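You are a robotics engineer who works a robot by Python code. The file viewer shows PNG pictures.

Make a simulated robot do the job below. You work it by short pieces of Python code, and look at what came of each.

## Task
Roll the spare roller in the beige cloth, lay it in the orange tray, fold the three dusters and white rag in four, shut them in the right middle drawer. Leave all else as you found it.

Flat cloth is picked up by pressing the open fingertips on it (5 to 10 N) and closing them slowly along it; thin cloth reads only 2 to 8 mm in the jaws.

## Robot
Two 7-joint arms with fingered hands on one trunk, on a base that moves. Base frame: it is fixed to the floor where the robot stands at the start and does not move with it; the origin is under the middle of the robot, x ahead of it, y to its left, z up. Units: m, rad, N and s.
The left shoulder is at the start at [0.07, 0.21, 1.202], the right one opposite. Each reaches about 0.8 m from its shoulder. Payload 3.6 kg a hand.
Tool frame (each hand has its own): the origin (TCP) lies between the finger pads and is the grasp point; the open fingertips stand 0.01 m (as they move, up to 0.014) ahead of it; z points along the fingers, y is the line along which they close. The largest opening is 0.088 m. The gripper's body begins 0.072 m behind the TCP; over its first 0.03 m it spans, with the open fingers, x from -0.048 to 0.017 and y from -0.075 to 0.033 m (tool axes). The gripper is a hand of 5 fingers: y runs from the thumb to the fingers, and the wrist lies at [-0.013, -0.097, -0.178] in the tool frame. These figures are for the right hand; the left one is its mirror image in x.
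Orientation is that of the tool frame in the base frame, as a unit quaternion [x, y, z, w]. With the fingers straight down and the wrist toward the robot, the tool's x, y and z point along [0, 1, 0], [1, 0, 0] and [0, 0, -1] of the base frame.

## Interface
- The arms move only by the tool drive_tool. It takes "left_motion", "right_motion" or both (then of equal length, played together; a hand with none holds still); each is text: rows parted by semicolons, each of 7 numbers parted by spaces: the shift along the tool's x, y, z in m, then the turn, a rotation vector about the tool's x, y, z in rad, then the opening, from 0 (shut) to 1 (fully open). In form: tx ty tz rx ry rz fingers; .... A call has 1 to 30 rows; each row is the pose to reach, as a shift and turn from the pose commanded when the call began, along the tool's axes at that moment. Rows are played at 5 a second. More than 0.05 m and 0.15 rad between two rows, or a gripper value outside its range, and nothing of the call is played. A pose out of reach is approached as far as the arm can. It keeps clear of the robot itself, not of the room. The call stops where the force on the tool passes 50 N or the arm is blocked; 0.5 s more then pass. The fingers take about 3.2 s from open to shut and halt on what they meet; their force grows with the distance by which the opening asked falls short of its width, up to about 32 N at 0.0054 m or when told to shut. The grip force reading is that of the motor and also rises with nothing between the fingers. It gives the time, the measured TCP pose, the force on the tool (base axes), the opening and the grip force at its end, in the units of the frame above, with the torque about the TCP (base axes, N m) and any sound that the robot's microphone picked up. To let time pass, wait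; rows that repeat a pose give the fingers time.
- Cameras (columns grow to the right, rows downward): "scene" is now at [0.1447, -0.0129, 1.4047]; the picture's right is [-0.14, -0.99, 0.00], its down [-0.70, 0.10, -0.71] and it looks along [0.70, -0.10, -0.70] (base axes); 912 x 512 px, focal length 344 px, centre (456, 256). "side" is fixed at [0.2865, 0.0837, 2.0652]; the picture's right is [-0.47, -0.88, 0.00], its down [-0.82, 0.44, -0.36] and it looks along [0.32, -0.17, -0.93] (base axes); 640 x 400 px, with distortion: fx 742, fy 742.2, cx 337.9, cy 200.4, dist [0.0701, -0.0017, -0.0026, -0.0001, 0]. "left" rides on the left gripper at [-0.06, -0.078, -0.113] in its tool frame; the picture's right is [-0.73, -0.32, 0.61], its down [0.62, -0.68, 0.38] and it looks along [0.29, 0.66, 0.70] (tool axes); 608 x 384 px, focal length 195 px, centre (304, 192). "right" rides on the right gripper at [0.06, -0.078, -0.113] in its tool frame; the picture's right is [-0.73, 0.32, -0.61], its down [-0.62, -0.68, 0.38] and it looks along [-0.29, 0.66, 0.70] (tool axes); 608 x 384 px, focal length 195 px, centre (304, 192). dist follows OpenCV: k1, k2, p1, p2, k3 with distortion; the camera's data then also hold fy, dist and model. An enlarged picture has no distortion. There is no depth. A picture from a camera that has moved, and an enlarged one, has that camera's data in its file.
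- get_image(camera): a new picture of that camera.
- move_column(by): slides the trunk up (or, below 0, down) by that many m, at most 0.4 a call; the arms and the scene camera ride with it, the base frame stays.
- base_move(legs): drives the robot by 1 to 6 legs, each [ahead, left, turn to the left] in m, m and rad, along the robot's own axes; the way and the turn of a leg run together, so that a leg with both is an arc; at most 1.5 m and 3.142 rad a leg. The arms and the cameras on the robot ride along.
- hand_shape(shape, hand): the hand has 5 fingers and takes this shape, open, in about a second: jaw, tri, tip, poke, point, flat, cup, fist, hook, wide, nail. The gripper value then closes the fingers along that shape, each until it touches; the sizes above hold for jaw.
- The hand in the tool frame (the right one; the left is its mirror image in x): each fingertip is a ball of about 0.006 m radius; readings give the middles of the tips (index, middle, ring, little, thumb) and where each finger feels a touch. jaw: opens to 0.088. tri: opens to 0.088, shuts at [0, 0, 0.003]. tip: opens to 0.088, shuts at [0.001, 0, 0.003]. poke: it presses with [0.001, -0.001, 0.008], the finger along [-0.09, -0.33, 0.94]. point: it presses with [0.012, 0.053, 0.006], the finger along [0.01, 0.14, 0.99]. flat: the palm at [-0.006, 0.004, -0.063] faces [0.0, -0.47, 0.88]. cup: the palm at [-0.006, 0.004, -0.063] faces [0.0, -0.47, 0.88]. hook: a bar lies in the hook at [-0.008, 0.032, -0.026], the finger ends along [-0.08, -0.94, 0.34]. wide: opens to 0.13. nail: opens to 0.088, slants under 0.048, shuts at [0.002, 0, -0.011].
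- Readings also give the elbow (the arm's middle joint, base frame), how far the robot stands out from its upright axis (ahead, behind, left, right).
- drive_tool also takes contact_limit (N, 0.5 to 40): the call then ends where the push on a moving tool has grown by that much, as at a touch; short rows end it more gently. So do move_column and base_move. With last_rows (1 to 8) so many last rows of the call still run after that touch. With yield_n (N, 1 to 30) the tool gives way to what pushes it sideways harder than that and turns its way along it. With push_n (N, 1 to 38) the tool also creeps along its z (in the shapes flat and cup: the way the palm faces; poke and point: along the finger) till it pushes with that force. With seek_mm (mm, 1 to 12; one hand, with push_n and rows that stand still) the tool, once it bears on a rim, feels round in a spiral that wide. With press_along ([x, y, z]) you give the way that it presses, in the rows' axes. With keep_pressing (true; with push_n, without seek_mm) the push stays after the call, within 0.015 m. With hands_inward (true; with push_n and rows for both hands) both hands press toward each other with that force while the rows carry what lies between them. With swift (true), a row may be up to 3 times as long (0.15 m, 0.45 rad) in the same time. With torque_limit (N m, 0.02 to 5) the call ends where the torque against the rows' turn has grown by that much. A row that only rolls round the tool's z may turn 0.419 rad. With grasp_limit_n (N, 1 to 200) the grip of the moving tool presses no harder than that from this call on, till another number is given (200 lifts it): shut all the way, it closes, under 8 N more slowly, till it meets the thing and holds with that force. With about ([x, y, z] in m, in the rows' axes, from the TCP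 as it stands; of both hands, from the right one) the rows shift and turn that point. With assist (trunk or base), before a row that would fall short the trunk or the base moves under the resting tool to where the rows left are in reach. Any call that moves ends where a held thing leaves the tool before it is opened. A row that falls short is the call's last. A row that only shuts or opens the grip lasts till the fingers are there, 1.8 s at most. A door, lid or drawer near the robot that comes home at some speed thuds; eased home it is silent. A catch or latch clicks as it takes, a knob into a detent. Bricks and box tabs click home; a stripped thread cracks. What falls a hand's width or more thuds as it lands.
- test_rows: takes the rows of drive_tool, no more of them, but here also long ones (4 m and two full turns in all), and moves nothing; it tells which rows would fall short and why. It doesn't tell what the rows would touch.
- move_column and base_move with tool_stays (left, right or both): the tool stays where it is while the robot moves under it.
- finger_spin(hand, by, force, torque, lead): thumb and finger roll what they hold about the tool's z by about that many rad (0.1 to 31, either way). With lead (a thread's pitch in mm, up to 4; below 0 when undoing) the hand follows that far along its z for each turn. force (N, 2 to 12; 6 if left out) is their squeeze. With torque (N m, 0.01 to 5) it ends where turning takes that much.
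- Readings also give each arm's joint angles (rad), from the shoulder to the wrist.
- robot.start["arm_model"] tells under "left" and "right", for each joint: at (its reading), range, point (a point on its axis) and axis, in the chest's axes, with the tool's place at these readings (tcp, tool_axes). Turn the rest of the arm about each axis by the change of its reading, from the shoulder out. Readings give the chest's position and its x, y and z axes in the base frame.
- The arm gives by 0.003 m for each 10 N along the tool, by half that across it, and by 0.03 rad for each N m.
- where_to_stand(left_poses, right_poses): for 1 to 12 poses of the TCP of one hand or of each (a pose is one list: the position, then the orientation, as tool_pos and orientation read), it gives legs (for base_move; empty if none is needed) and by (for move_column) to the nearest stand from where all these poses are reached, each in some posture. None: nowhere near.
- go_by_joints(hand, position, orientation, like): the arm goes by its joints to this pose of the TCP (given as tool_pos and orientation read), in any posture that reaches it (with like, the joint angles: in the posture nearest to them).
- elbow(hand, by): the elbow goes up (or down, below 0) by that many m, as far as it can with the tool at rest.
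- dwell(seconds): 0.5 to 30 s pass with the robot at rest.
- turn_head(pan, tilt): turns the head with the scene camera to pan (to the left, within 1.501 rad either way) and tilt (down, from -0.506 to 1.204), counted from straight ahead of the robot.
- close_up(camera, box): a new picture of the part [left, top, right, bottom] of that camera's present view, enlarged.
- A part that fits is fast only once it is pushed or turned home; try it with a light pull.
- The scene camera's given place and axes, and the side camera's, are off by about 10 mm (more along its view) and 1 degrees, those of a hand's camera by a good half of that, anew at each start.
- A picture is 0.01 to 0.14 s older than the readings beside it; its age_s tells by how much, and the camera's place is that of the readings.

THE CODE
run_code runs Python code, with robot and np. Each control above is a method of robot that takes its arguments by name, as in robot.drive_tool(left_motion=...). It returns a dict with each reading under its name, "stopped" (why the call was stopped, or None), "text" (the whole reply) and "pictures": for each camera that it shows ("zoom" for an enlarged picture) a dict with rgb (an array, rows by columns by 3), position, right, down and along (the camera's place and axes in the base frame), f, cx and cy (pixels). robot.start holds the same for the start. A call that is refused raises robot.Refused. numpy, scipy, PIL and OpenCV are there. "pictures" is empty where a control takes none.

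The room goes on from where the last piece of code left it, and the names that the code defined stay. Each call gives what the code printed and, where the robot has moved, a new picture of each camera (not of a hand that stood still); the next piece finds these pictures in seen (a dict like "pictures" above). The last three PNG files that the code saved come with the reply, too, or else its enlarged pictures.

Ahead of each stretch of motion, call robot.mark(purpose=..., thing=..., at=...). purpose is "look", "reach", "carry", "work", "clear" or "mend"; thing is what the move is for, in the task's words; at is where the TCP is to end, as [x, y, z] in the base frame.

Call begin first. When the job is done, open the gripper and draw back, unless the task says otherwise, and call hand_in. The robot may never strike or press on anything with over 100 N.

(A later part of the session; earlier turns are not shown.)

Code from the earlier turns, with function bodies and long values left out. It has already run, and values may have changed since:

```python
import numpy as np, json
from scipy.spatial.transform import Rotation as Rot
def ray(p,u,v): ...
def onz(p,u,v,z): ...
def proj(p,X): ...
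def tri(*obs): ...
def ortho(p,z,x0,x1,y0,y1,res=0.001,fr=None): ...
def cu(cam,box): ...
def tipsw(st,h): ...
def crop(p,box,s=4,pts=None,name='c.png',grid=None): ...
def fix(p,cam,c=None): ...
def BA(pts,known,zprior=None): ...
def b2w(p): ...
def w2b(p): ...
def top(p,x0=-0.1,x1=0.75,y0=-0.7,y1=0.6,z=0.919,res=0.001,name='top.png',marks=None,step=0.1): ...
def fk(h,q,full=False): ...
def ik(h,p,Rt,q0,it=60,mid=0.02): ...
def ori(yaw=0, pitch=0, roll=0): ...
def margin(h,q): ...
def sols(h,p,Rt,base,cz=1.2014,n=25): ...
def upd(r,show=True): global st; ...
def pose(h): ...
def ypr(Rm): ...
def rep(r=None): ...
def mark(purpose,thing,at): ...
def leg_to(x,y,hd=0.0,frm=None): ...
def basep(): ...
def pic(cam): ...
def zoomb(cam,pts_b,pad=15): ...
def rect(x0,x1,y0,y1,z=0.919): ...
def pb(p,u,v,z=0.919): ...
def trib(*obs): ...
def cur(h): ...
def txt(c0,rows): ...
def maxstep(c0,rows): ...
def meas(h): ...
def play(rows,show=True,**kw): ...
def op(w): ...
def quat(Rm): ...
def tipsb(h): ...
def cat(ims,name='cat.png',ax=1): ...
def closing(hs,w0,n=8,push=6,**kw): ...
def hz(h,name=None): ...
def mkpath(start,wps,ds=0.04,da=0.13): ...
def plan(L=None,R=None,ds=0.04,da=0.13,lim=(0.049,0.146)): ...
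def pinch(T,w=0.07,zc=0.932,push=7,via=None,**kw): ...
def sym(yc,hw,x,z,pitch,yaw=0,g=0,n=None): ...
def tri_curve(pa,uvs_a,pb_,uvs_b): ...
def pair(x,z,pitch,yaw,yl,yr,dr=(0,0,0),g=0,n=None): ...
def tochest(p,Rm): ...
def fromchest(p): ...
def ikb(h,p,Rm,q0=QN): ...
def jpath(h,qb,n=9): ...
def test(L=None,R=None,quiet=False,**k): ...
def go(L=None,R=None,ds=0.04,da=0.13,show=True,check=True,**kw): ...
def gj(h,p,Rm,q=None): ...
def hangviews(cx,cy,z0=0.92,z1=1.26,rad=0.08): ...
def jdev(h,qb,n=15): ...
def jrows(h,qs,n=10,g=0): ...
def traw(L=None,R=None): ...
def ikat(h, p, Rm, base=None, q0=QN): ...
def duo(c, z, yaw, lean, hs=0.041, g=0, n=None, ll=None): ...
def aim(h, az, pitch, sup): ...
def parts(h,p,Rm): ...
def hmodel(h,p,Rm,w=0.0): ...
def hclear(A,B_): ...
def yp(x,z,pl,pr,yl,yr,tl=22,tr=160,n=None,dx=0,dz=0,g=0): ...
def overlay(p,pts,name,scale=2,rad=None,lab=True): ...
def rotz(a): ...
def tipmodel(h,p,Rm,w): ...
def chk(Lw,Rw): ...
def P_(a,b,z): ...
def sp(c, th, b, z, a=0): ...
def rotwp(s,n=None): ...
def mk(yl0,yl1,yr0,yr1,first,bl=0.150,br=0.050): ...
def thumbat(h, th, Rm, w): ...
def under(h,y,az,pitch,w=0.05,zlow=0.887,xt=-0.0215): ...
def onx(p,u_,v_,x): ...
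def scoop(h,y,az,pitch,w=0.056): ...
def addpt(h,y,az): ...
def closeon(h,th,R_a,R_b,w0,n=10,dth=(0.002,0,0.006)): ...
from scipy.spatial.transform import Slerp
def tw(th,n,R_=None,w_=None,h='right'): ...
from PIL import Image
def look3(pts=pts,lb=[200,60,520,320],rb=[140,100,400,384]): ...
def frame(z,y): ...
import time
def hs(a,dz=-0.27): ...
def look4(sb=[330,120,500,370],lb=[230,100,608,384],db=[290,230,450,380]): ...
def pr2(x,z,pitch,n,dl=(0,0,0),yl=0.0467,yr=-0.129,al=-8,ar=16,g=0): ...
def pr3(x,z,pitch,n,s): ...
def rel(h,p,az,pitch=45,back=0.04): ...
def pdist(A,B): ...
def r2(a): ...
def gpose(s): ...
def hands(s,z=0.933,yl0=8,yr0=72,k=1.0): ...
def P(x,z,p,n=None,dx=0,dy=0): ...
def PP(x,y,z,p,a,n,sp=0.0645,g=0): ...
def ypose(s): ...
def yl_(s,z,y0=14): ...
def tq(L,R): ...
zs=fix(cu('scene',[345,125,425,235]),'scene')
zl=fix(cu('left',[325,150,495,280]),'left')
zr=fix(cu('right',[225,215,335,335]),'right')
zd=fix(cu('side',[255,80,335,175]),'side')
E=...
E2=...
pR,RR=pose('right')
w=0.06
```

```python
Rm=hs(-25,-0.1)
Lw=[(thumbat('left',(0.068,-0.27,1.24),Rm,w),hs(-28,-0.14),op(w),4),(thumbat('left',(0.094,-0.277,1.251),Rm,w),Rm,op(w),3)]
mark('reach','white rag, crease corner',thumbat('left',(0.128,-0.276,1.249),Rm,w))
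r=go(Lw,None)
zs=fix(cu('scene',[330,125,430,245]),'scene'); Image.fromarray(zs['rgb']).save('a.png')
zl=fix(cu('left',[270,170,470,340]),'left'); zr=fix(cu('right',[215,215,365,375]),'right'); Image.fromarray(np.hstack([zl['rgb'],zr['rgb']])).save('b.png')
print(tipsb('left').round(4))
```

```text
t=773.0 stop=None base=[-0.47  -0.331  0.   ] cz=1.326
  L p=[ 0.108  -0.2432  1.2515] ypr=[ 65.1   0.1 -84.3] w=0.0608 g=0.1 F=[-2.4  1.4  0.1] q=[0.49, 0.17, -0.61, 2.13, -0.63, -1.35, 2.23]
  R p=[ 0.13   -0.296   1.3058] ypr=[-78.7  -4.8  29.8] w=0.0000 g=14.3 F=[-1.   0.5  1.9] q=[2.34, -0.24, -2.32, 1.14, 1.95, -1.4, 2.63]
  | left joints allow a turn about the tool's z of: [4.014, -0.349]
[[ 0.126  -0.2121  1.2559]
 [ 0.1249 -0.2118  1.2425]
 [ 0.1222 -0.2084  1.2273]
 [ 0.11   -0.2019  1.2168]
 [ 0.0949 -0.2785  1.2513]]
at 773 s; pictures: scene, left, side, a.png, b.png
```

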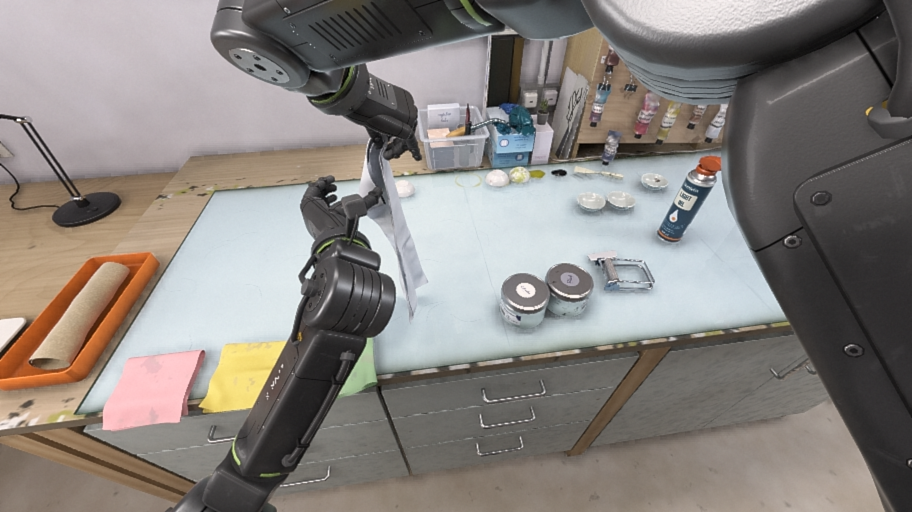

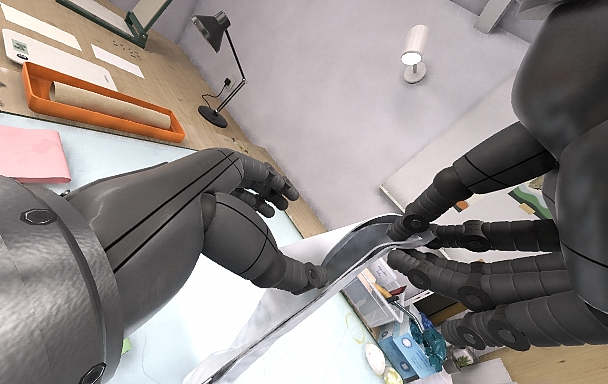

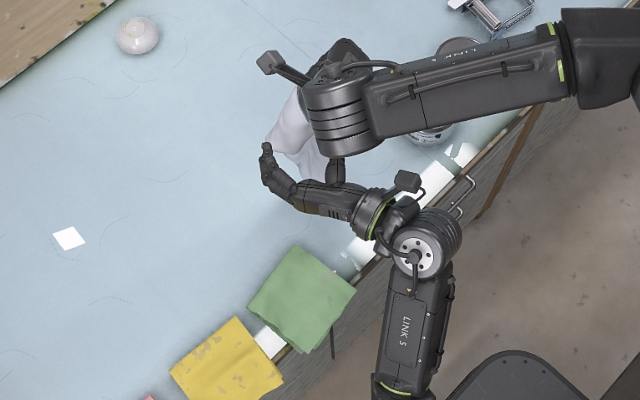

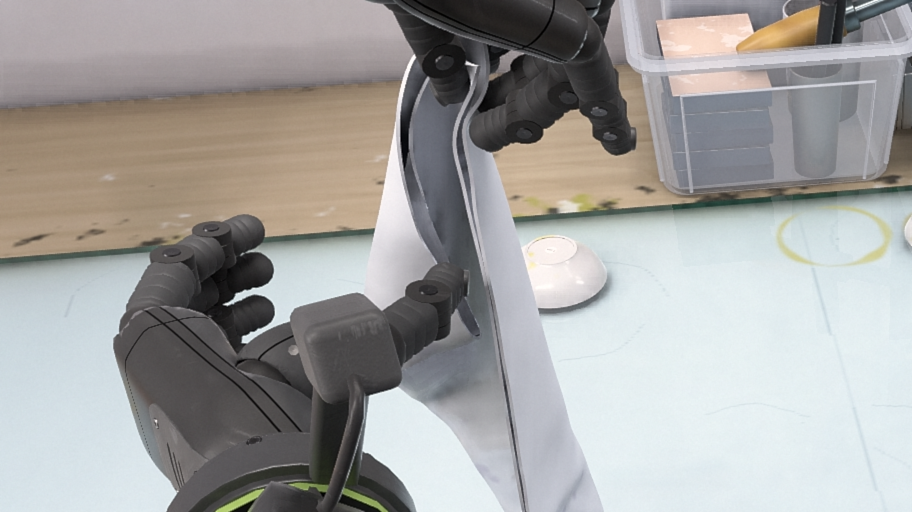

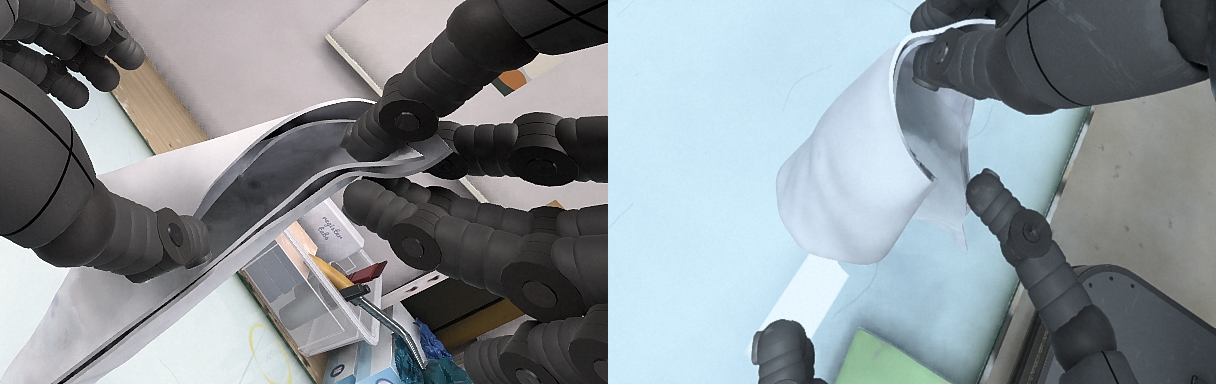

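```python
path=[(0.0949,-0.2785,1.2513),(0.105,-0.2765,1.252),(0.115,-0.276,1.252),(0.128,-0.275,1.25),(0.131,-0.268,1.236)]
overlay(zr,path,'a.png',scale=2,rad=0.007); overlay(zl,path,'b.png',scale=2,rad=0.007); overlay(zs,path,'c.png',scale=1,rad=0.007)
```

```text
at 773 s; pictures: a.png, b.png, c.png
```

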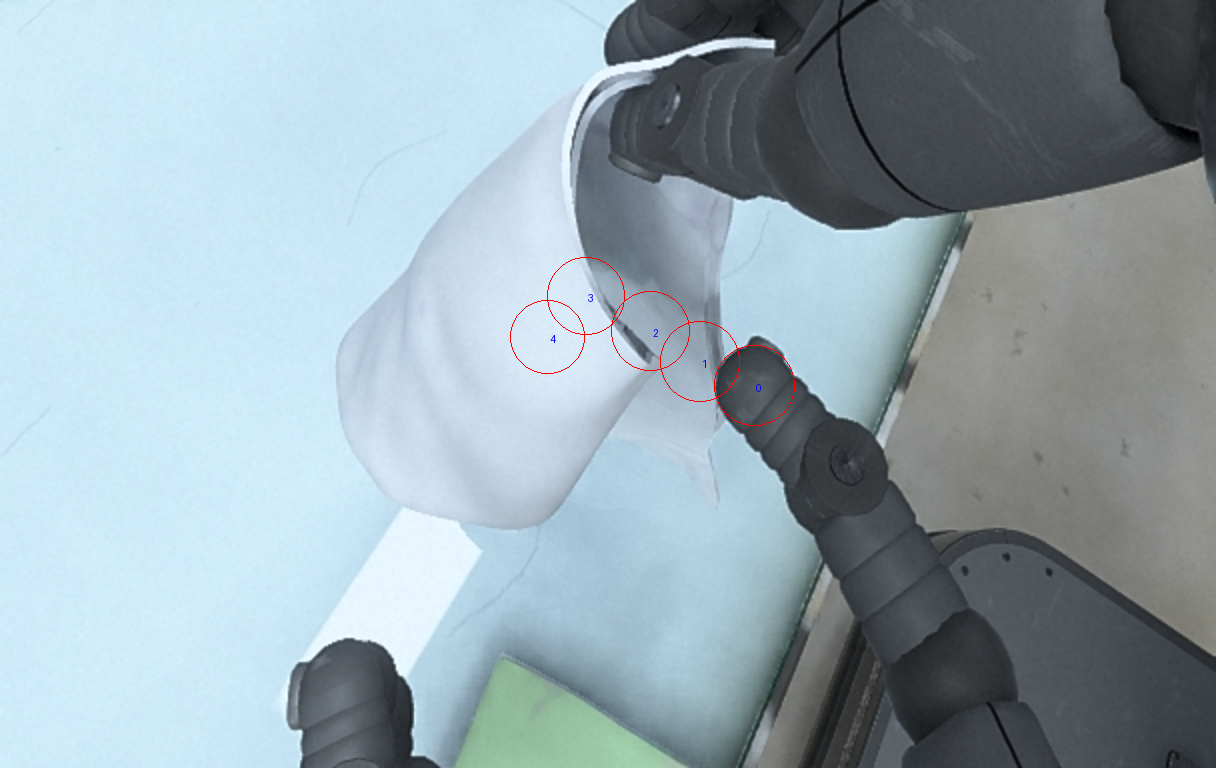

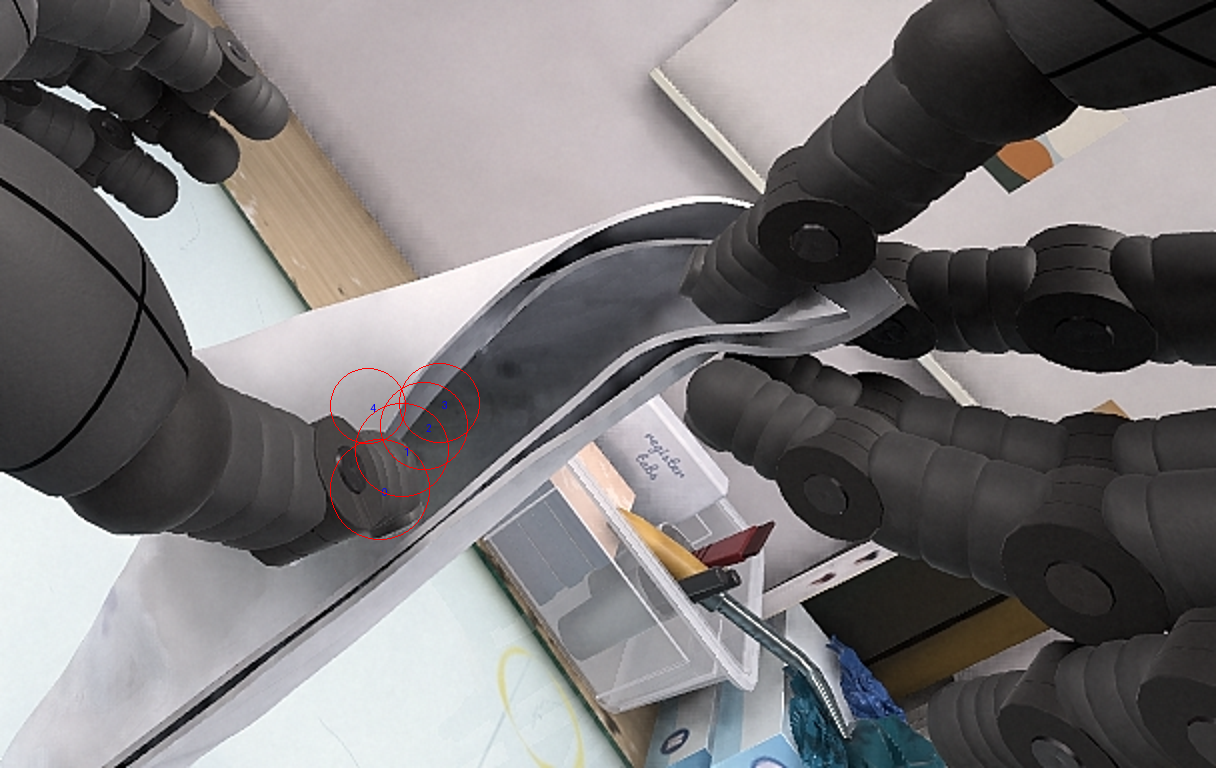

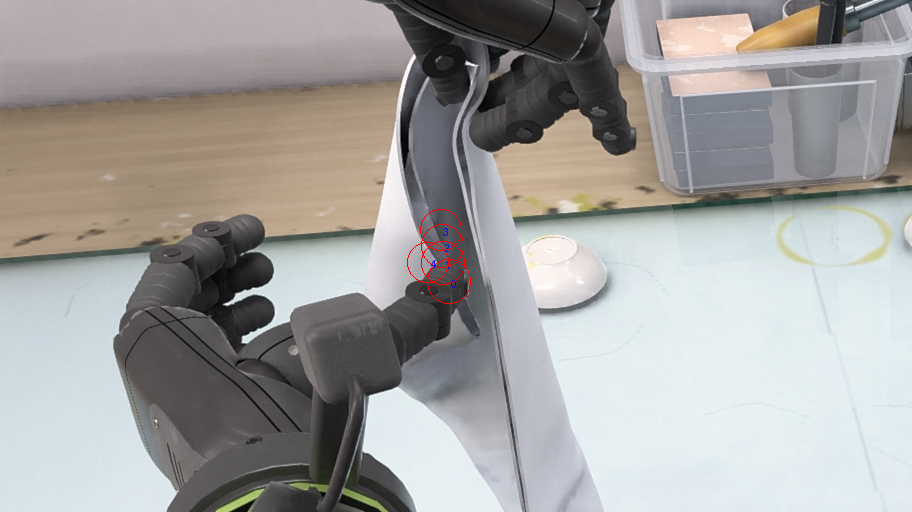

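```python
Lw=[(thumbat('left',t,Rm,0.062),Rm,op(w),n) for t,n in (((0.112,-0.278,1.254),2),((0.131,-0.279,1.253),3),((0.134,-0.273,1.238),3))]
r=go(Lw,None)
time.sleep(2)
zs=fix(cu('scene',[330,125,430,245]),'scene'); Image.fromarray(zs['rgb']).save('a.png')
zl=fix(cu('left',[250,170,450,340]),'left'); zr=fix(cu('right',[215,215,365,375]),'right'); Image.fromarray(np.hstack([zl['rgb'],zr['rgb']])).save('b.png')
print(tipsb('left').round(4))
```

```text
t=775.2 stop=None base=[-0.47  -0.331  0.   ] cz=1.326
  L p=[ 0.1478 -0.238   1.2377] ypr=[ 65.1   0.1 -84.3] w=0.0608 g=0.0 F=[-2.2  0.9  0.8] q=[0.53, 0.17, -0.58, 1.98, -0.61, -1.24, 2.29]
  R p=[ 0.1302 -0.2961  1.3058] ypr=[-78.7  -4.8  29.8] w=0.0000 g=13.7 F=[-1.   0.5  1.9] q=[2.34, -0.24, -2.32, 1.14, 1.95, -1.41, 2.63]
  | left joints allow a turn about the tool's z of: [4.014, -0.524]
[[ 0.1658 -0.2069  1.2421]
 [ 0.1647 -0.2066  1.2287]
 [ 0.1621 -0.2032  1.2135]
 [ 0.1499 -0.1967  1.203 ]
 [ 0.1347 -0.2733  1.2375]]
at 775 s; pictures: scene, left, side, a.png, b.png
```

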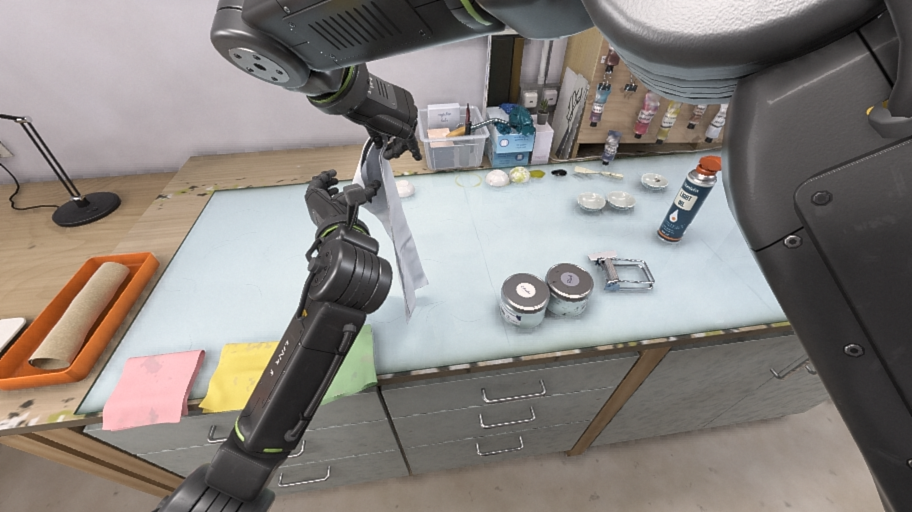

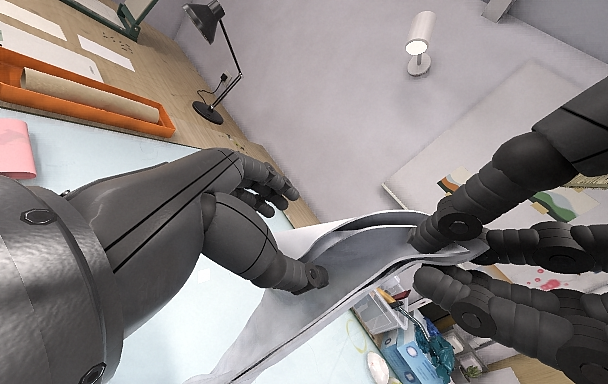

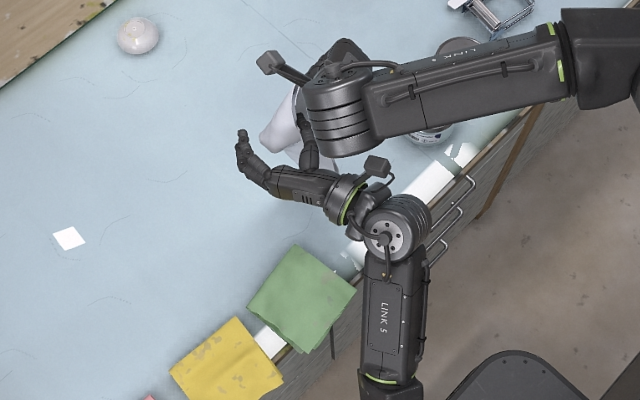

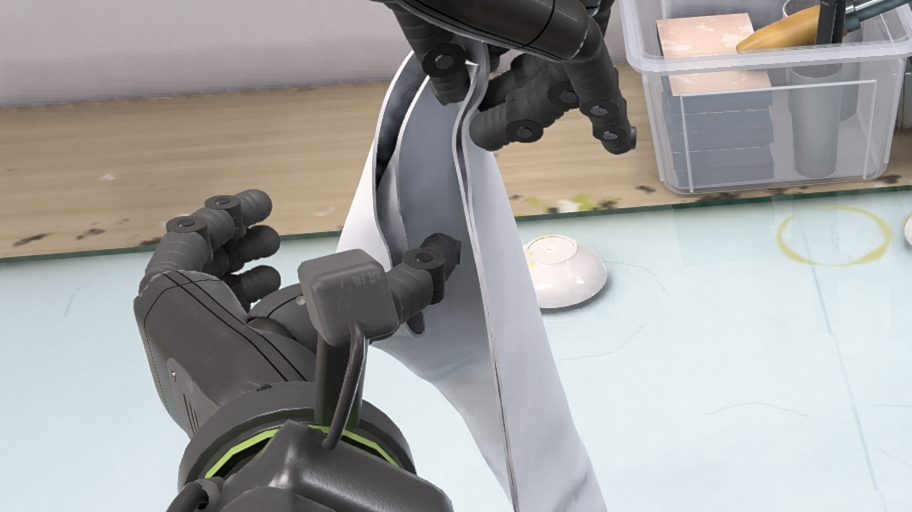

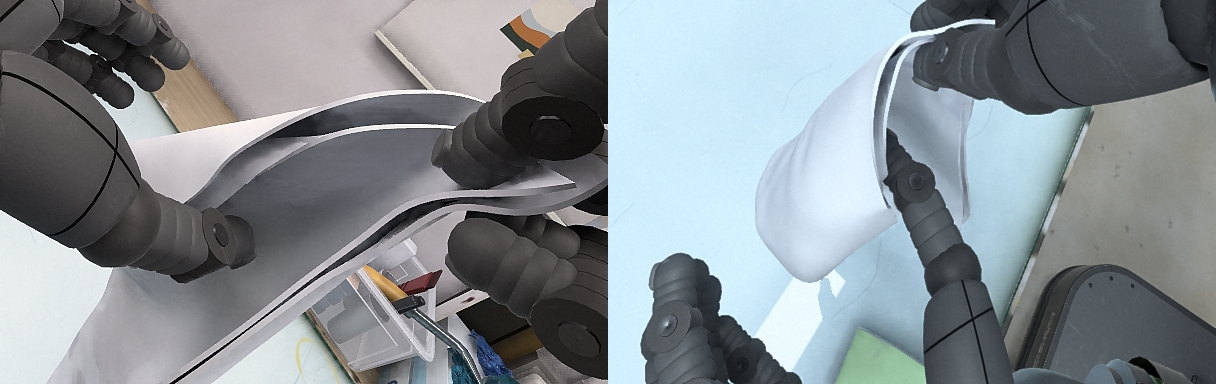

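```python
th=tipsb('left')[4]
Lw=[w_+(1,) for w_ in closeon('left',th,pose('left')[1],hs(-25,-0.2),0.0608,n=11,dth=(0.007,0.012,-0.006))]
Lw.append(Lw[-1][:3]+(2,))
print([round(hclear(hmodel('left',q[0],q[1],q[2]*0.088),hmodel('right',pR,RR)),3) for q in Lw][::3])
mark('work','white rag, crease corner',Lw[-1][0])
r=go(Lw,None)
zs=fix(cu('scene',[330,125,430,245]),'scene'); Image.fromarray(zs['rgb']).save('a.png')
zl=fix(cu('left',[250,150,450,320]),'left'); zr=fix(cu('right',[215,215,365,375]),'right'); Image.fromarray(np.hstack([zl['rgb'],zr['rgb']])).save('b.png')
```

```text
[np.float64(0.042), np.float64(0.04), np.float64(0.038), np.float64(0.036)]
t=778.4 stop=None base=[-0.47  -0.331  0.   ] cz=1.326
  L p=[ 0.1427 -0.2553  1.2325] ypr=[ 65.   -0.4 -78.6] w=0.0000 g=14.2 F=[-2.3  1.   0.4] q=[0.56, 0.12, -0.61, 1.97, -0.57, -1.34, 2.19]
  R p=[ 0.1301 -0.2962  1.3058] ypr=[-78.7  -4.8  29.8] w=0.0000 g=14.0 F=[-1.2  0.4  2.2] q=[2.34, -0.24, -2.32, 1.14, 1.95, -1.41, 2.63]
  | left_mean force: [-2.47, 0.23, 0.47] | right_mean force: [-1.07, 0.14, 1.81] | left joints allow a turn about the tool's z of: [3.84, -0.349]
at 779 s; pictures: scene, left, side, a.png, b.png
```

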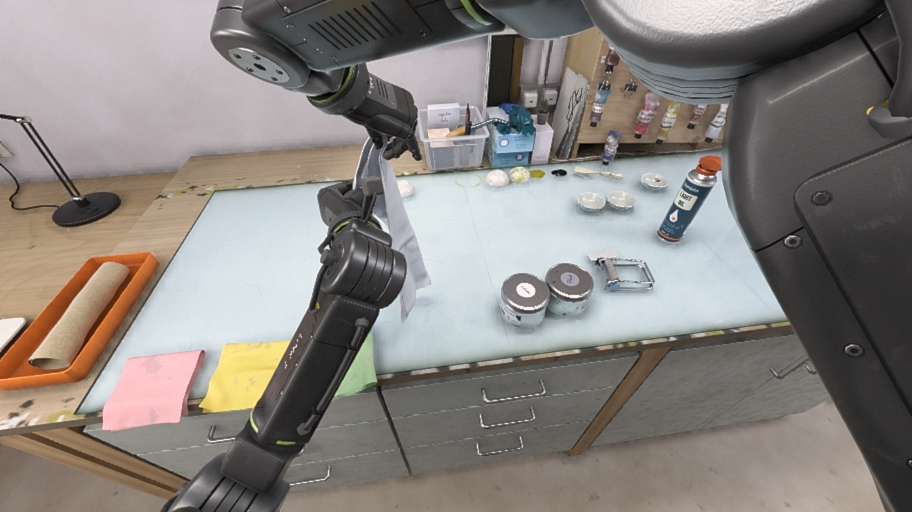

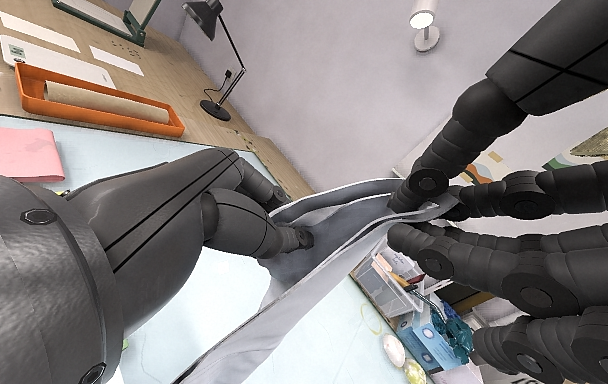

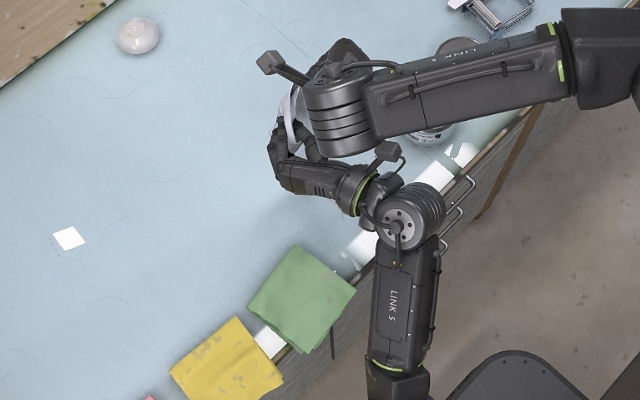

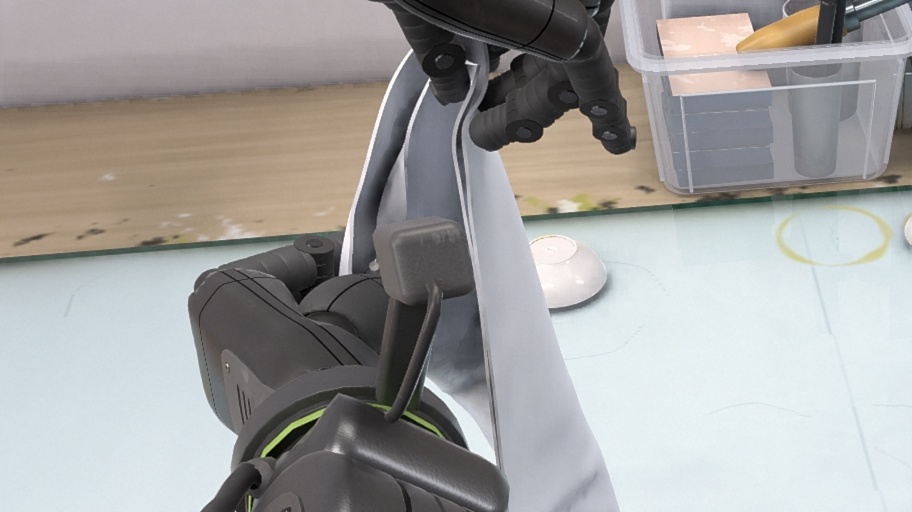

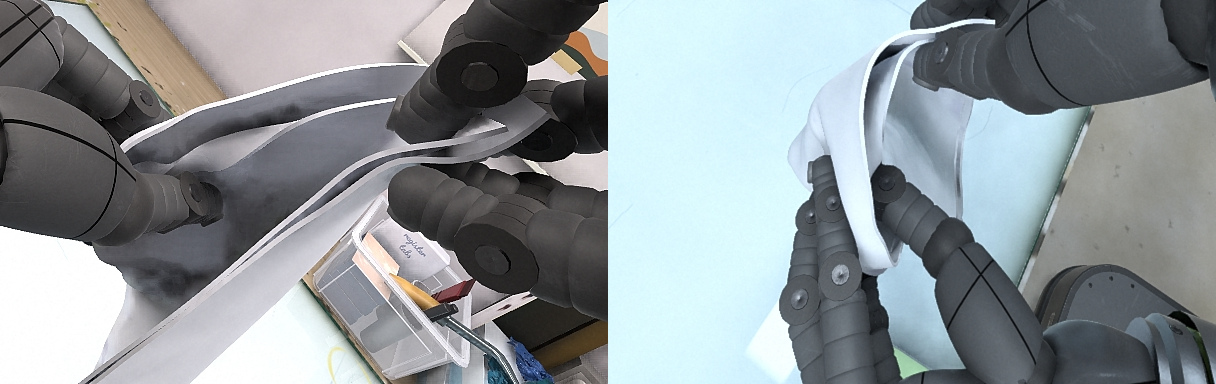

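```python
pL,RL=pose('left'); pR,RR=pose('right')
SL=Slerp([0,1],Rot.from_matrix([RL,ori(-22,30)])); SR=Slerp([0,1],Rot.from_matrix([RR,ori(22,30)]))
pR1=np.array([0.07,-0.375,1.30]); d0=pL-pR; d1=np.array([0,0.085,-0.012]); n=16; Lw=[];Rw=[]
for i in range(1,n+1):
    s=i/n; sr=min(1,s*1.15); sl=s*s*(3-2*s)*0.6+0.4*s
    d=d0*(1-sl)+d1*sl; d*=0.084/np.linalg.norm(d); p_=pR+(pR1-pR)*s
    Rw.append((p_,SR(sr).as_matrix(),0)); Lw.append((p_+d,SL(sl).as_matrix(),0))
print(test(Lw,Rw),chk(Lw,Rw))
print([round(hclear(hmodel('left',a[0],a[1]),hmodel('right',b[0],b[1])),3) for a,b in zip(Lw,Rw)])
```

```text
22 rows: every row is in reach
True (22, np.float64(0.084), np.float64(0.084), np.float64(0.003), 16)
[np.float64(0.032), np.float64(0.03), np.float64(0.029), np.float64(0.029), np.float64(0.026), np.float64(0.025), np.float64(0.026), np.float64(0.03), np.float64(0.023), np.float64(0.011), np.float64(0.003), np.float64(0.004), np.float64(0.011), np.float64(0.023), np.float64(0.024), np.float64(0.025)]
at 779 s; pictures: scene, side
```

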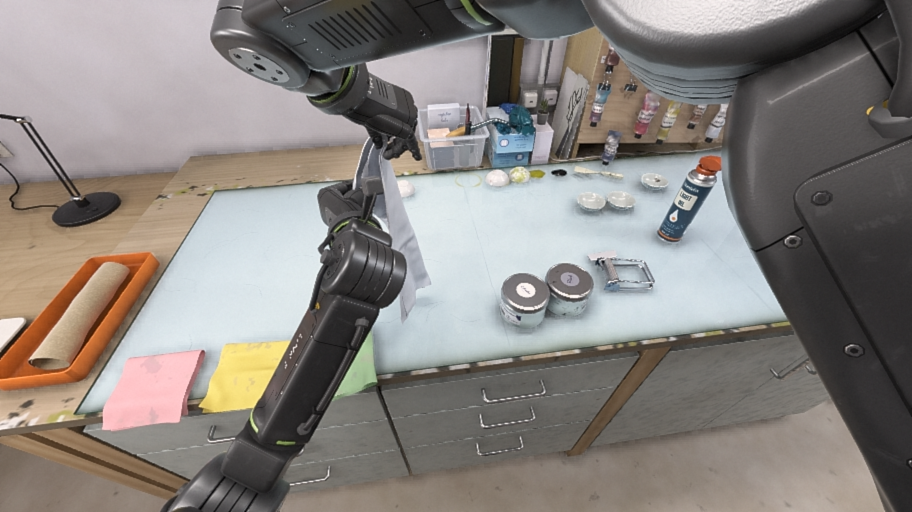

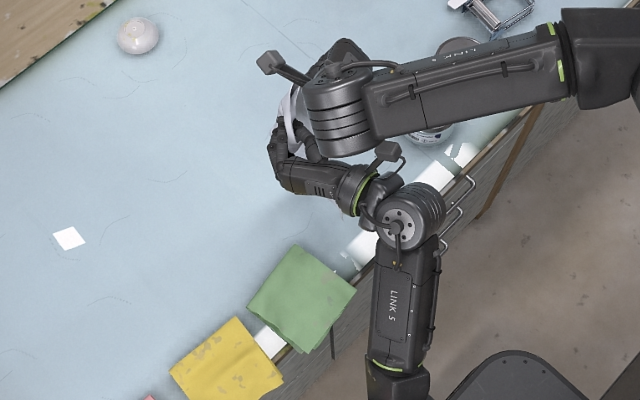

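```python
best=None
for bulge in (0,15,25,35):
  for kr in (1.15,1.4):
    Lw=[];Rw=[]
    for i in range(1,n+1):
        s=i/n; sr=min(1,s*kr); sl=s*s*(3-2*s)*0.6+0.4*s
        d=d0*(1-sl)+d1*sl; d*=0.084/np.linalg.norm(d); p_=pR+(pR1-pR)*s
        Rw.append((p_,SR(sr).as_matrix(),0)); Lw.append((p_+d,Rot.from_euler('z',-bulge*np.sin(np.pi*s),degrees=True).as_matrix()@SL(sl).as_matrix(),0))
    c=min(hclear(hmodel('left',a[0],a[1]),hmodel('right',b[0],b[1])) for a,b in zip(Lw,Rw)); print(bulge,kr,round(c,3))
    if bulge==25 and kr==1.15: best=(Lw,Rw)
Lw,Rw=best; print(test(Lw,Rw),chk(Lw,Rw))
```

```text
0 1.15 0.003
0 1.4 0.005
15 1.15 0.022
15 1.4 0.024
25 1.15 0.025
25 1.4 0.025
35 1.15 0.025
35 1.4 0.025
24 rows: every row is in reach
True (24, np.float64(0.084), np.float64(0.084), np.float64(0.025), 23)
at 779 s; pictures: scene, side
```

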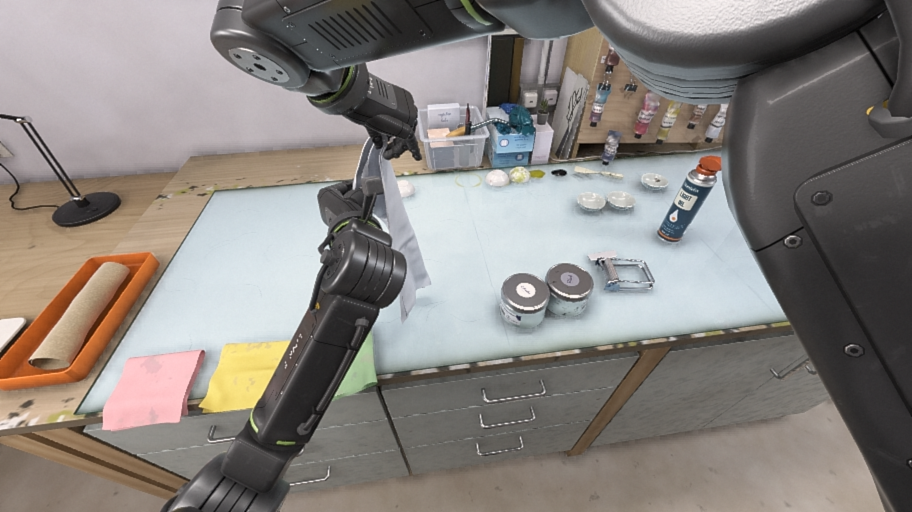

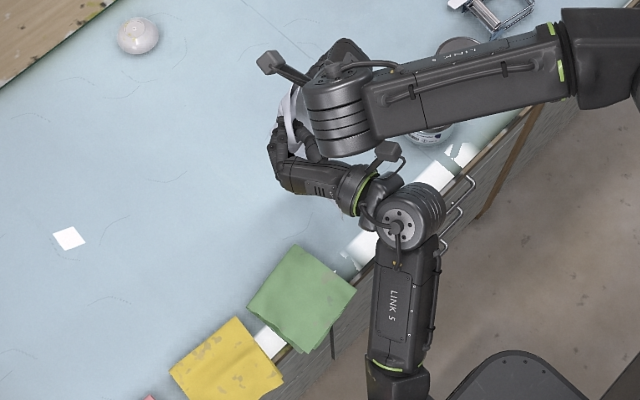

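```python
mark('work','white rag',(0.07,-0.333,1.295))
r=go(Lw,Rw,check=False)
time.sleep(3)
zs,zl,pr,zd=look4(sb=[330,120,540,340],lb=[230,100,608,384],db=[280,80,480,280])
```

```text
t=784.5 stop=None base=[-0.47  -0.332  0.   ] cz=1.325
  L p=[ 0.0697 -0.2924  1.288 ] ypr=[-22.3  30.1   0.1] w=0.0000 g=13.6 F=[-0.  -2.7 -0.9] q=[1.41, 0.69, -1.14, 2.15, 0.64, -1.27, 1.04]
  R p=[ 0.07   -0.3755  1.3001] ypr=[21.8 30.1  0.1] w=0.0000 g=13.8 F=[-1.3  3.   1.8] q=[2.37, 0.62, -2.19, 2.15, 0.7, -0.77, 1.72]
  | left joints allow a turn about the tool's z of: [3.142, -2.443] | right joints allow a turn about the tool's z of: [2.618, -2.793]
at 785 s; pictures: scene, right, left, side, a.png, b.png, c.png
```

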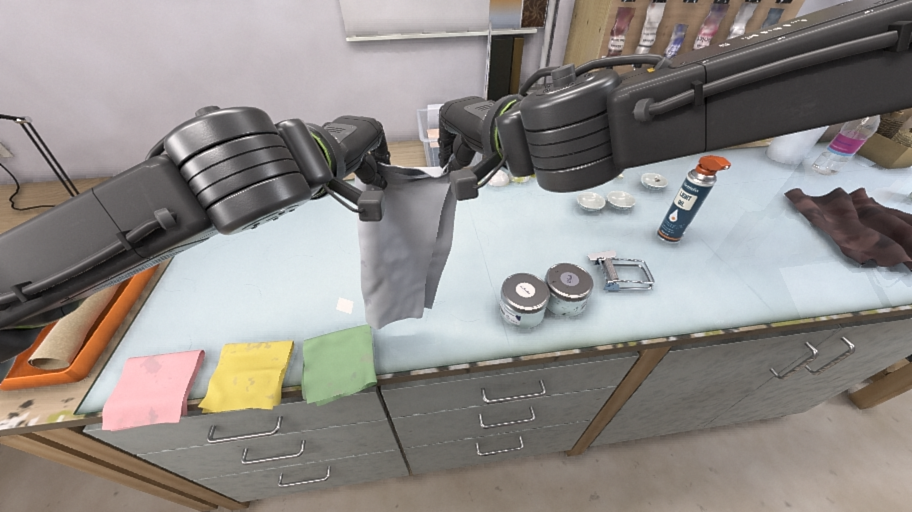

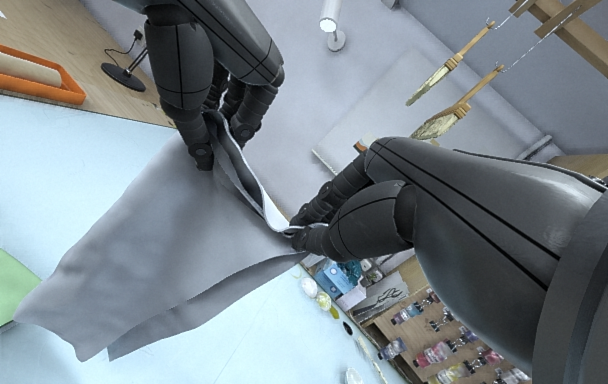

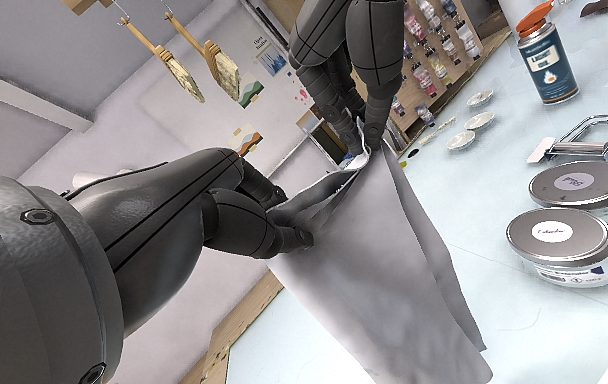

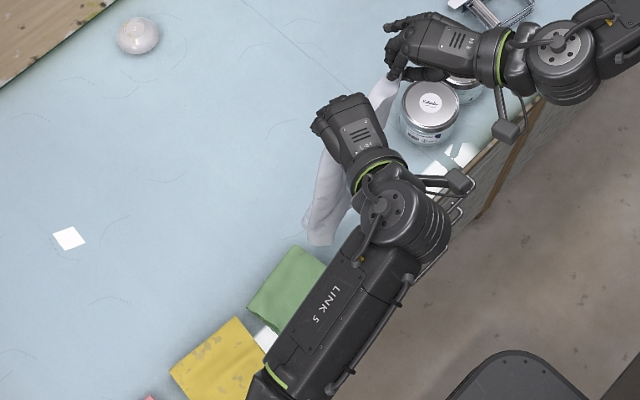

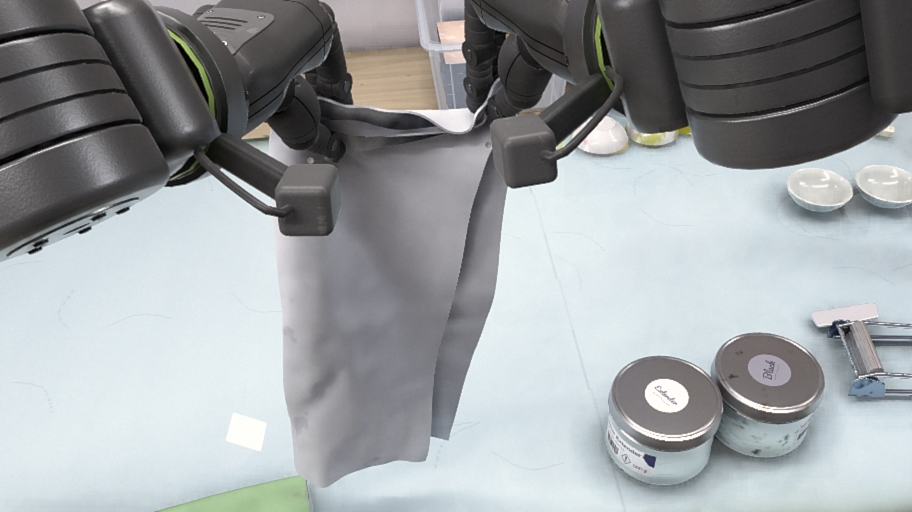

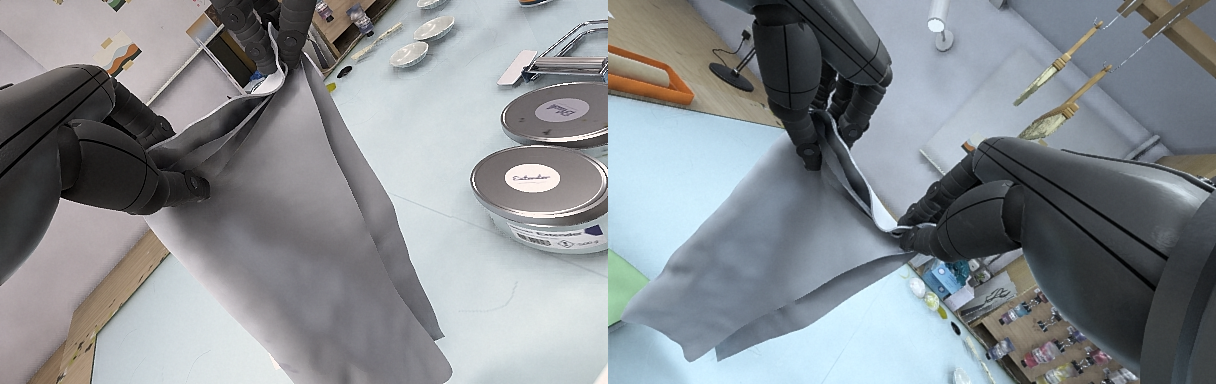

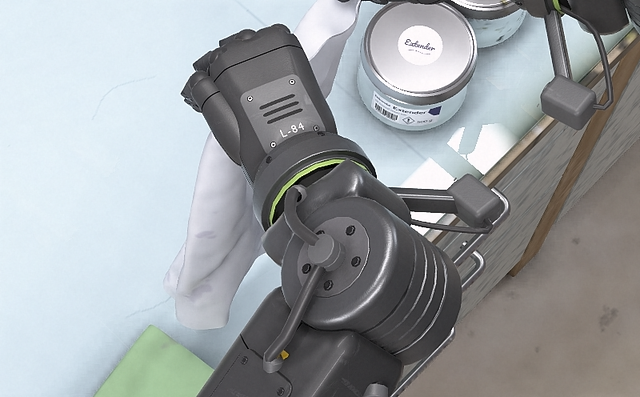

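```python
zs,zl,pr,zd=look4(sb=[330,120,540,340],lb=[230,100,608,384],db=[280,80,480,280])
print('near corner',trib((zs,427,460),(pr,80,362)),'far corner',trib((zs,448,440),(pr,109,361),(zl,444,337)))
print('crease bottom',trib((zs,322,487),(pr,12,320)))
print('near edge',tri_curve(zs,[(487,160),(468,225),(452,300),(437,380)],pr,[(305,251),(260,262),(220,280),(190,298),(150,315),(110,343),(80,362)]).round(3))
print('far edge',tri_curve(zs,[(503,200),(496,290),(470,370)],pr,[(305,255),(280,273),(240,298),(195,330),(150,343),(109,361)]).round(3))
print('crease',[onx(zs,u,v,0.06).round(3) for u,v in [(272,140),(277,250),(284,370),(298,470)]])
```

```text
near corner (array([ 0.0633, -0.3164,  0.9886]), [0.0019, 0.0019]) far corner (array([ 0.0828, -0.3355,  0.9853]), [0.0012, 0.0014, 0.001])
crease bottom (array([ 0.0433, -0.237 ,  0.997 ]), [0.0, 0.0])
near edge [[ 0.036 -0.37   1.284  0.   ]
 [ 0.043 -0.359  1.237  0.   ]
 [-0.25  -0.334  1.46   0.   ]
 [-0.276 -0.332  1.477  0.   ]]
far edge [[ 0.073 -0.383  1.23   0.   ]
 [ 0.079 -0.378  1.151  0.   ]
 [ 0.104 -0.359  1.044  0.   ]]
crease [array([ 0.06 , -0.26 ,  1.292]), array([ 0.06 , -0.247,  1.218]), array([ 0.06 , -0.231,  1.115]), array([ 0.06 , -0.219,  0.999])]
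at 785 s; pictures: a.png, b.png, c.png
```

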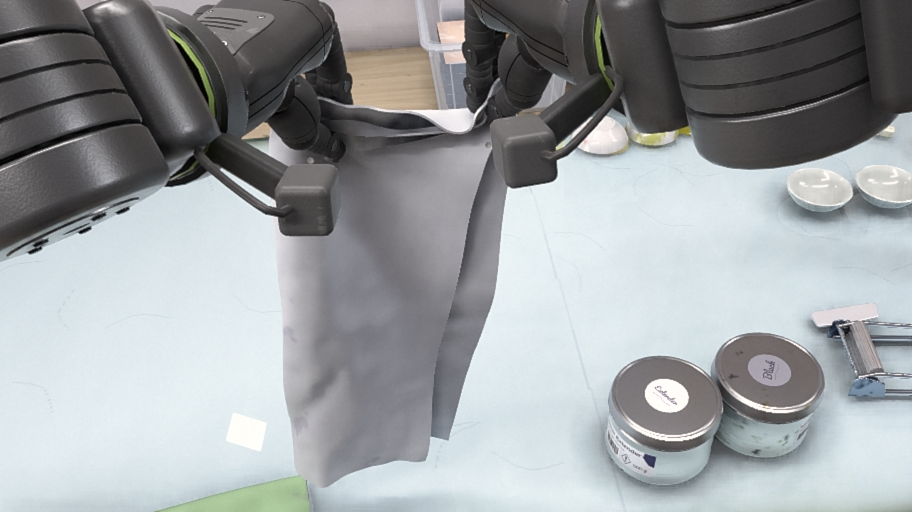

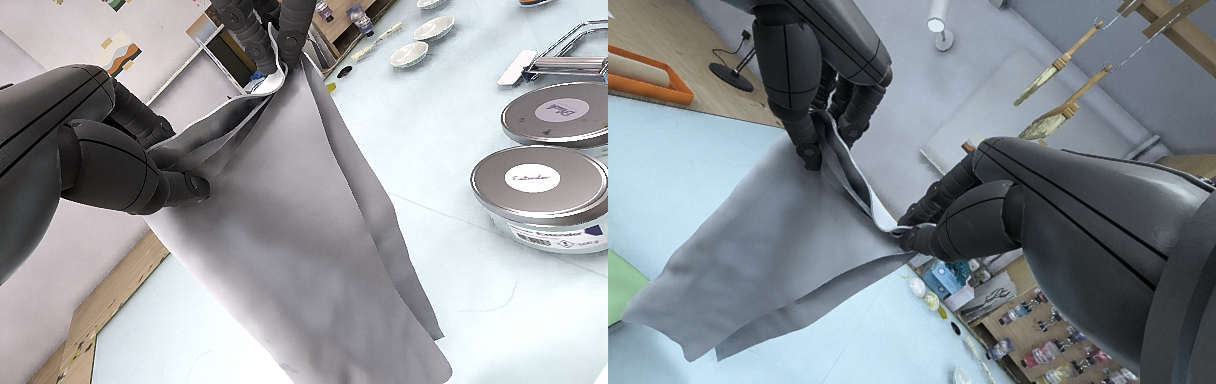

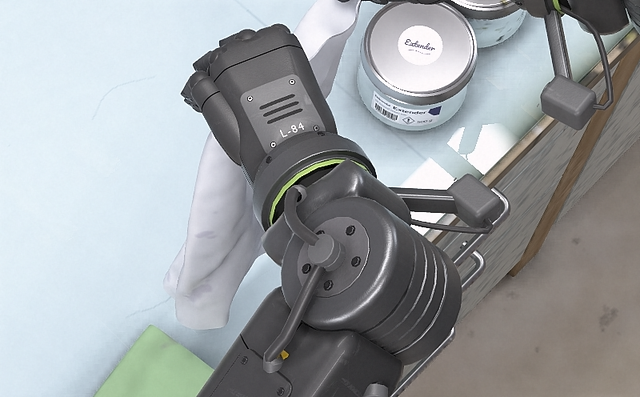

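```python
def PW(x,y,z,p,n,a=0,sp=0.0795,dep=0.023):
    # left grip is deeper along the cloth: offset it along the hanging direction
    d=r2(a)@np.array([0,sp/2]); return (np.array([x+d[0],y+d[1],z])+np.array(dep if np.ndim(dep) else (0,0,-dep)),ori(-22+a,p),0,n),(np.array([x-d[0],y-d[1],z]),ori(22+a,p),0,n)
yc=-0.345
W=[PW(0.02,yc,1.295,28,5)]
mark('work','white rag, second fold',(-0.05,yc,1.165))
r=go([w_[0] for w_ in W],[w_[1] for w_ in W],show=False)
upd(robot.base_move(legs=[leg_to(-0.55,basep()[1])]),False)
upd(robot.move_column(by=-0.13),False); rep()
time.sleep(2)
zs,zl,pr,zd=look4(sb=[330,130,560,420],lb=[230,100,608,384],db=[300,150,500,330])
```

```text
t=791.3 stop=None base=[-0.549 -0.332  0.001] cz=1.194
  L p=[-0.0578 -0.3051  1.1429] ypr=[-21.9  28.    0.3] w=0.0000 g=13.7 F=[-0.5 -0.6 -0.4] q=[1.58, 0.71, -1.35, 2.3, 0.66, -1.34, 1.27]
  R p=[-0.0581 -0.3825  1.1658] ypr=[21.9 27.6 -0.2] w=0.0000 g=14.2 F=[-1.2  1.3  1.8] q=[2.45, 0.67, -2.2, 2.31, 0.76, -0.85, 1.73]
at 793 s; pictures: scene, right, left, side, a.png, b.png, c.png
```

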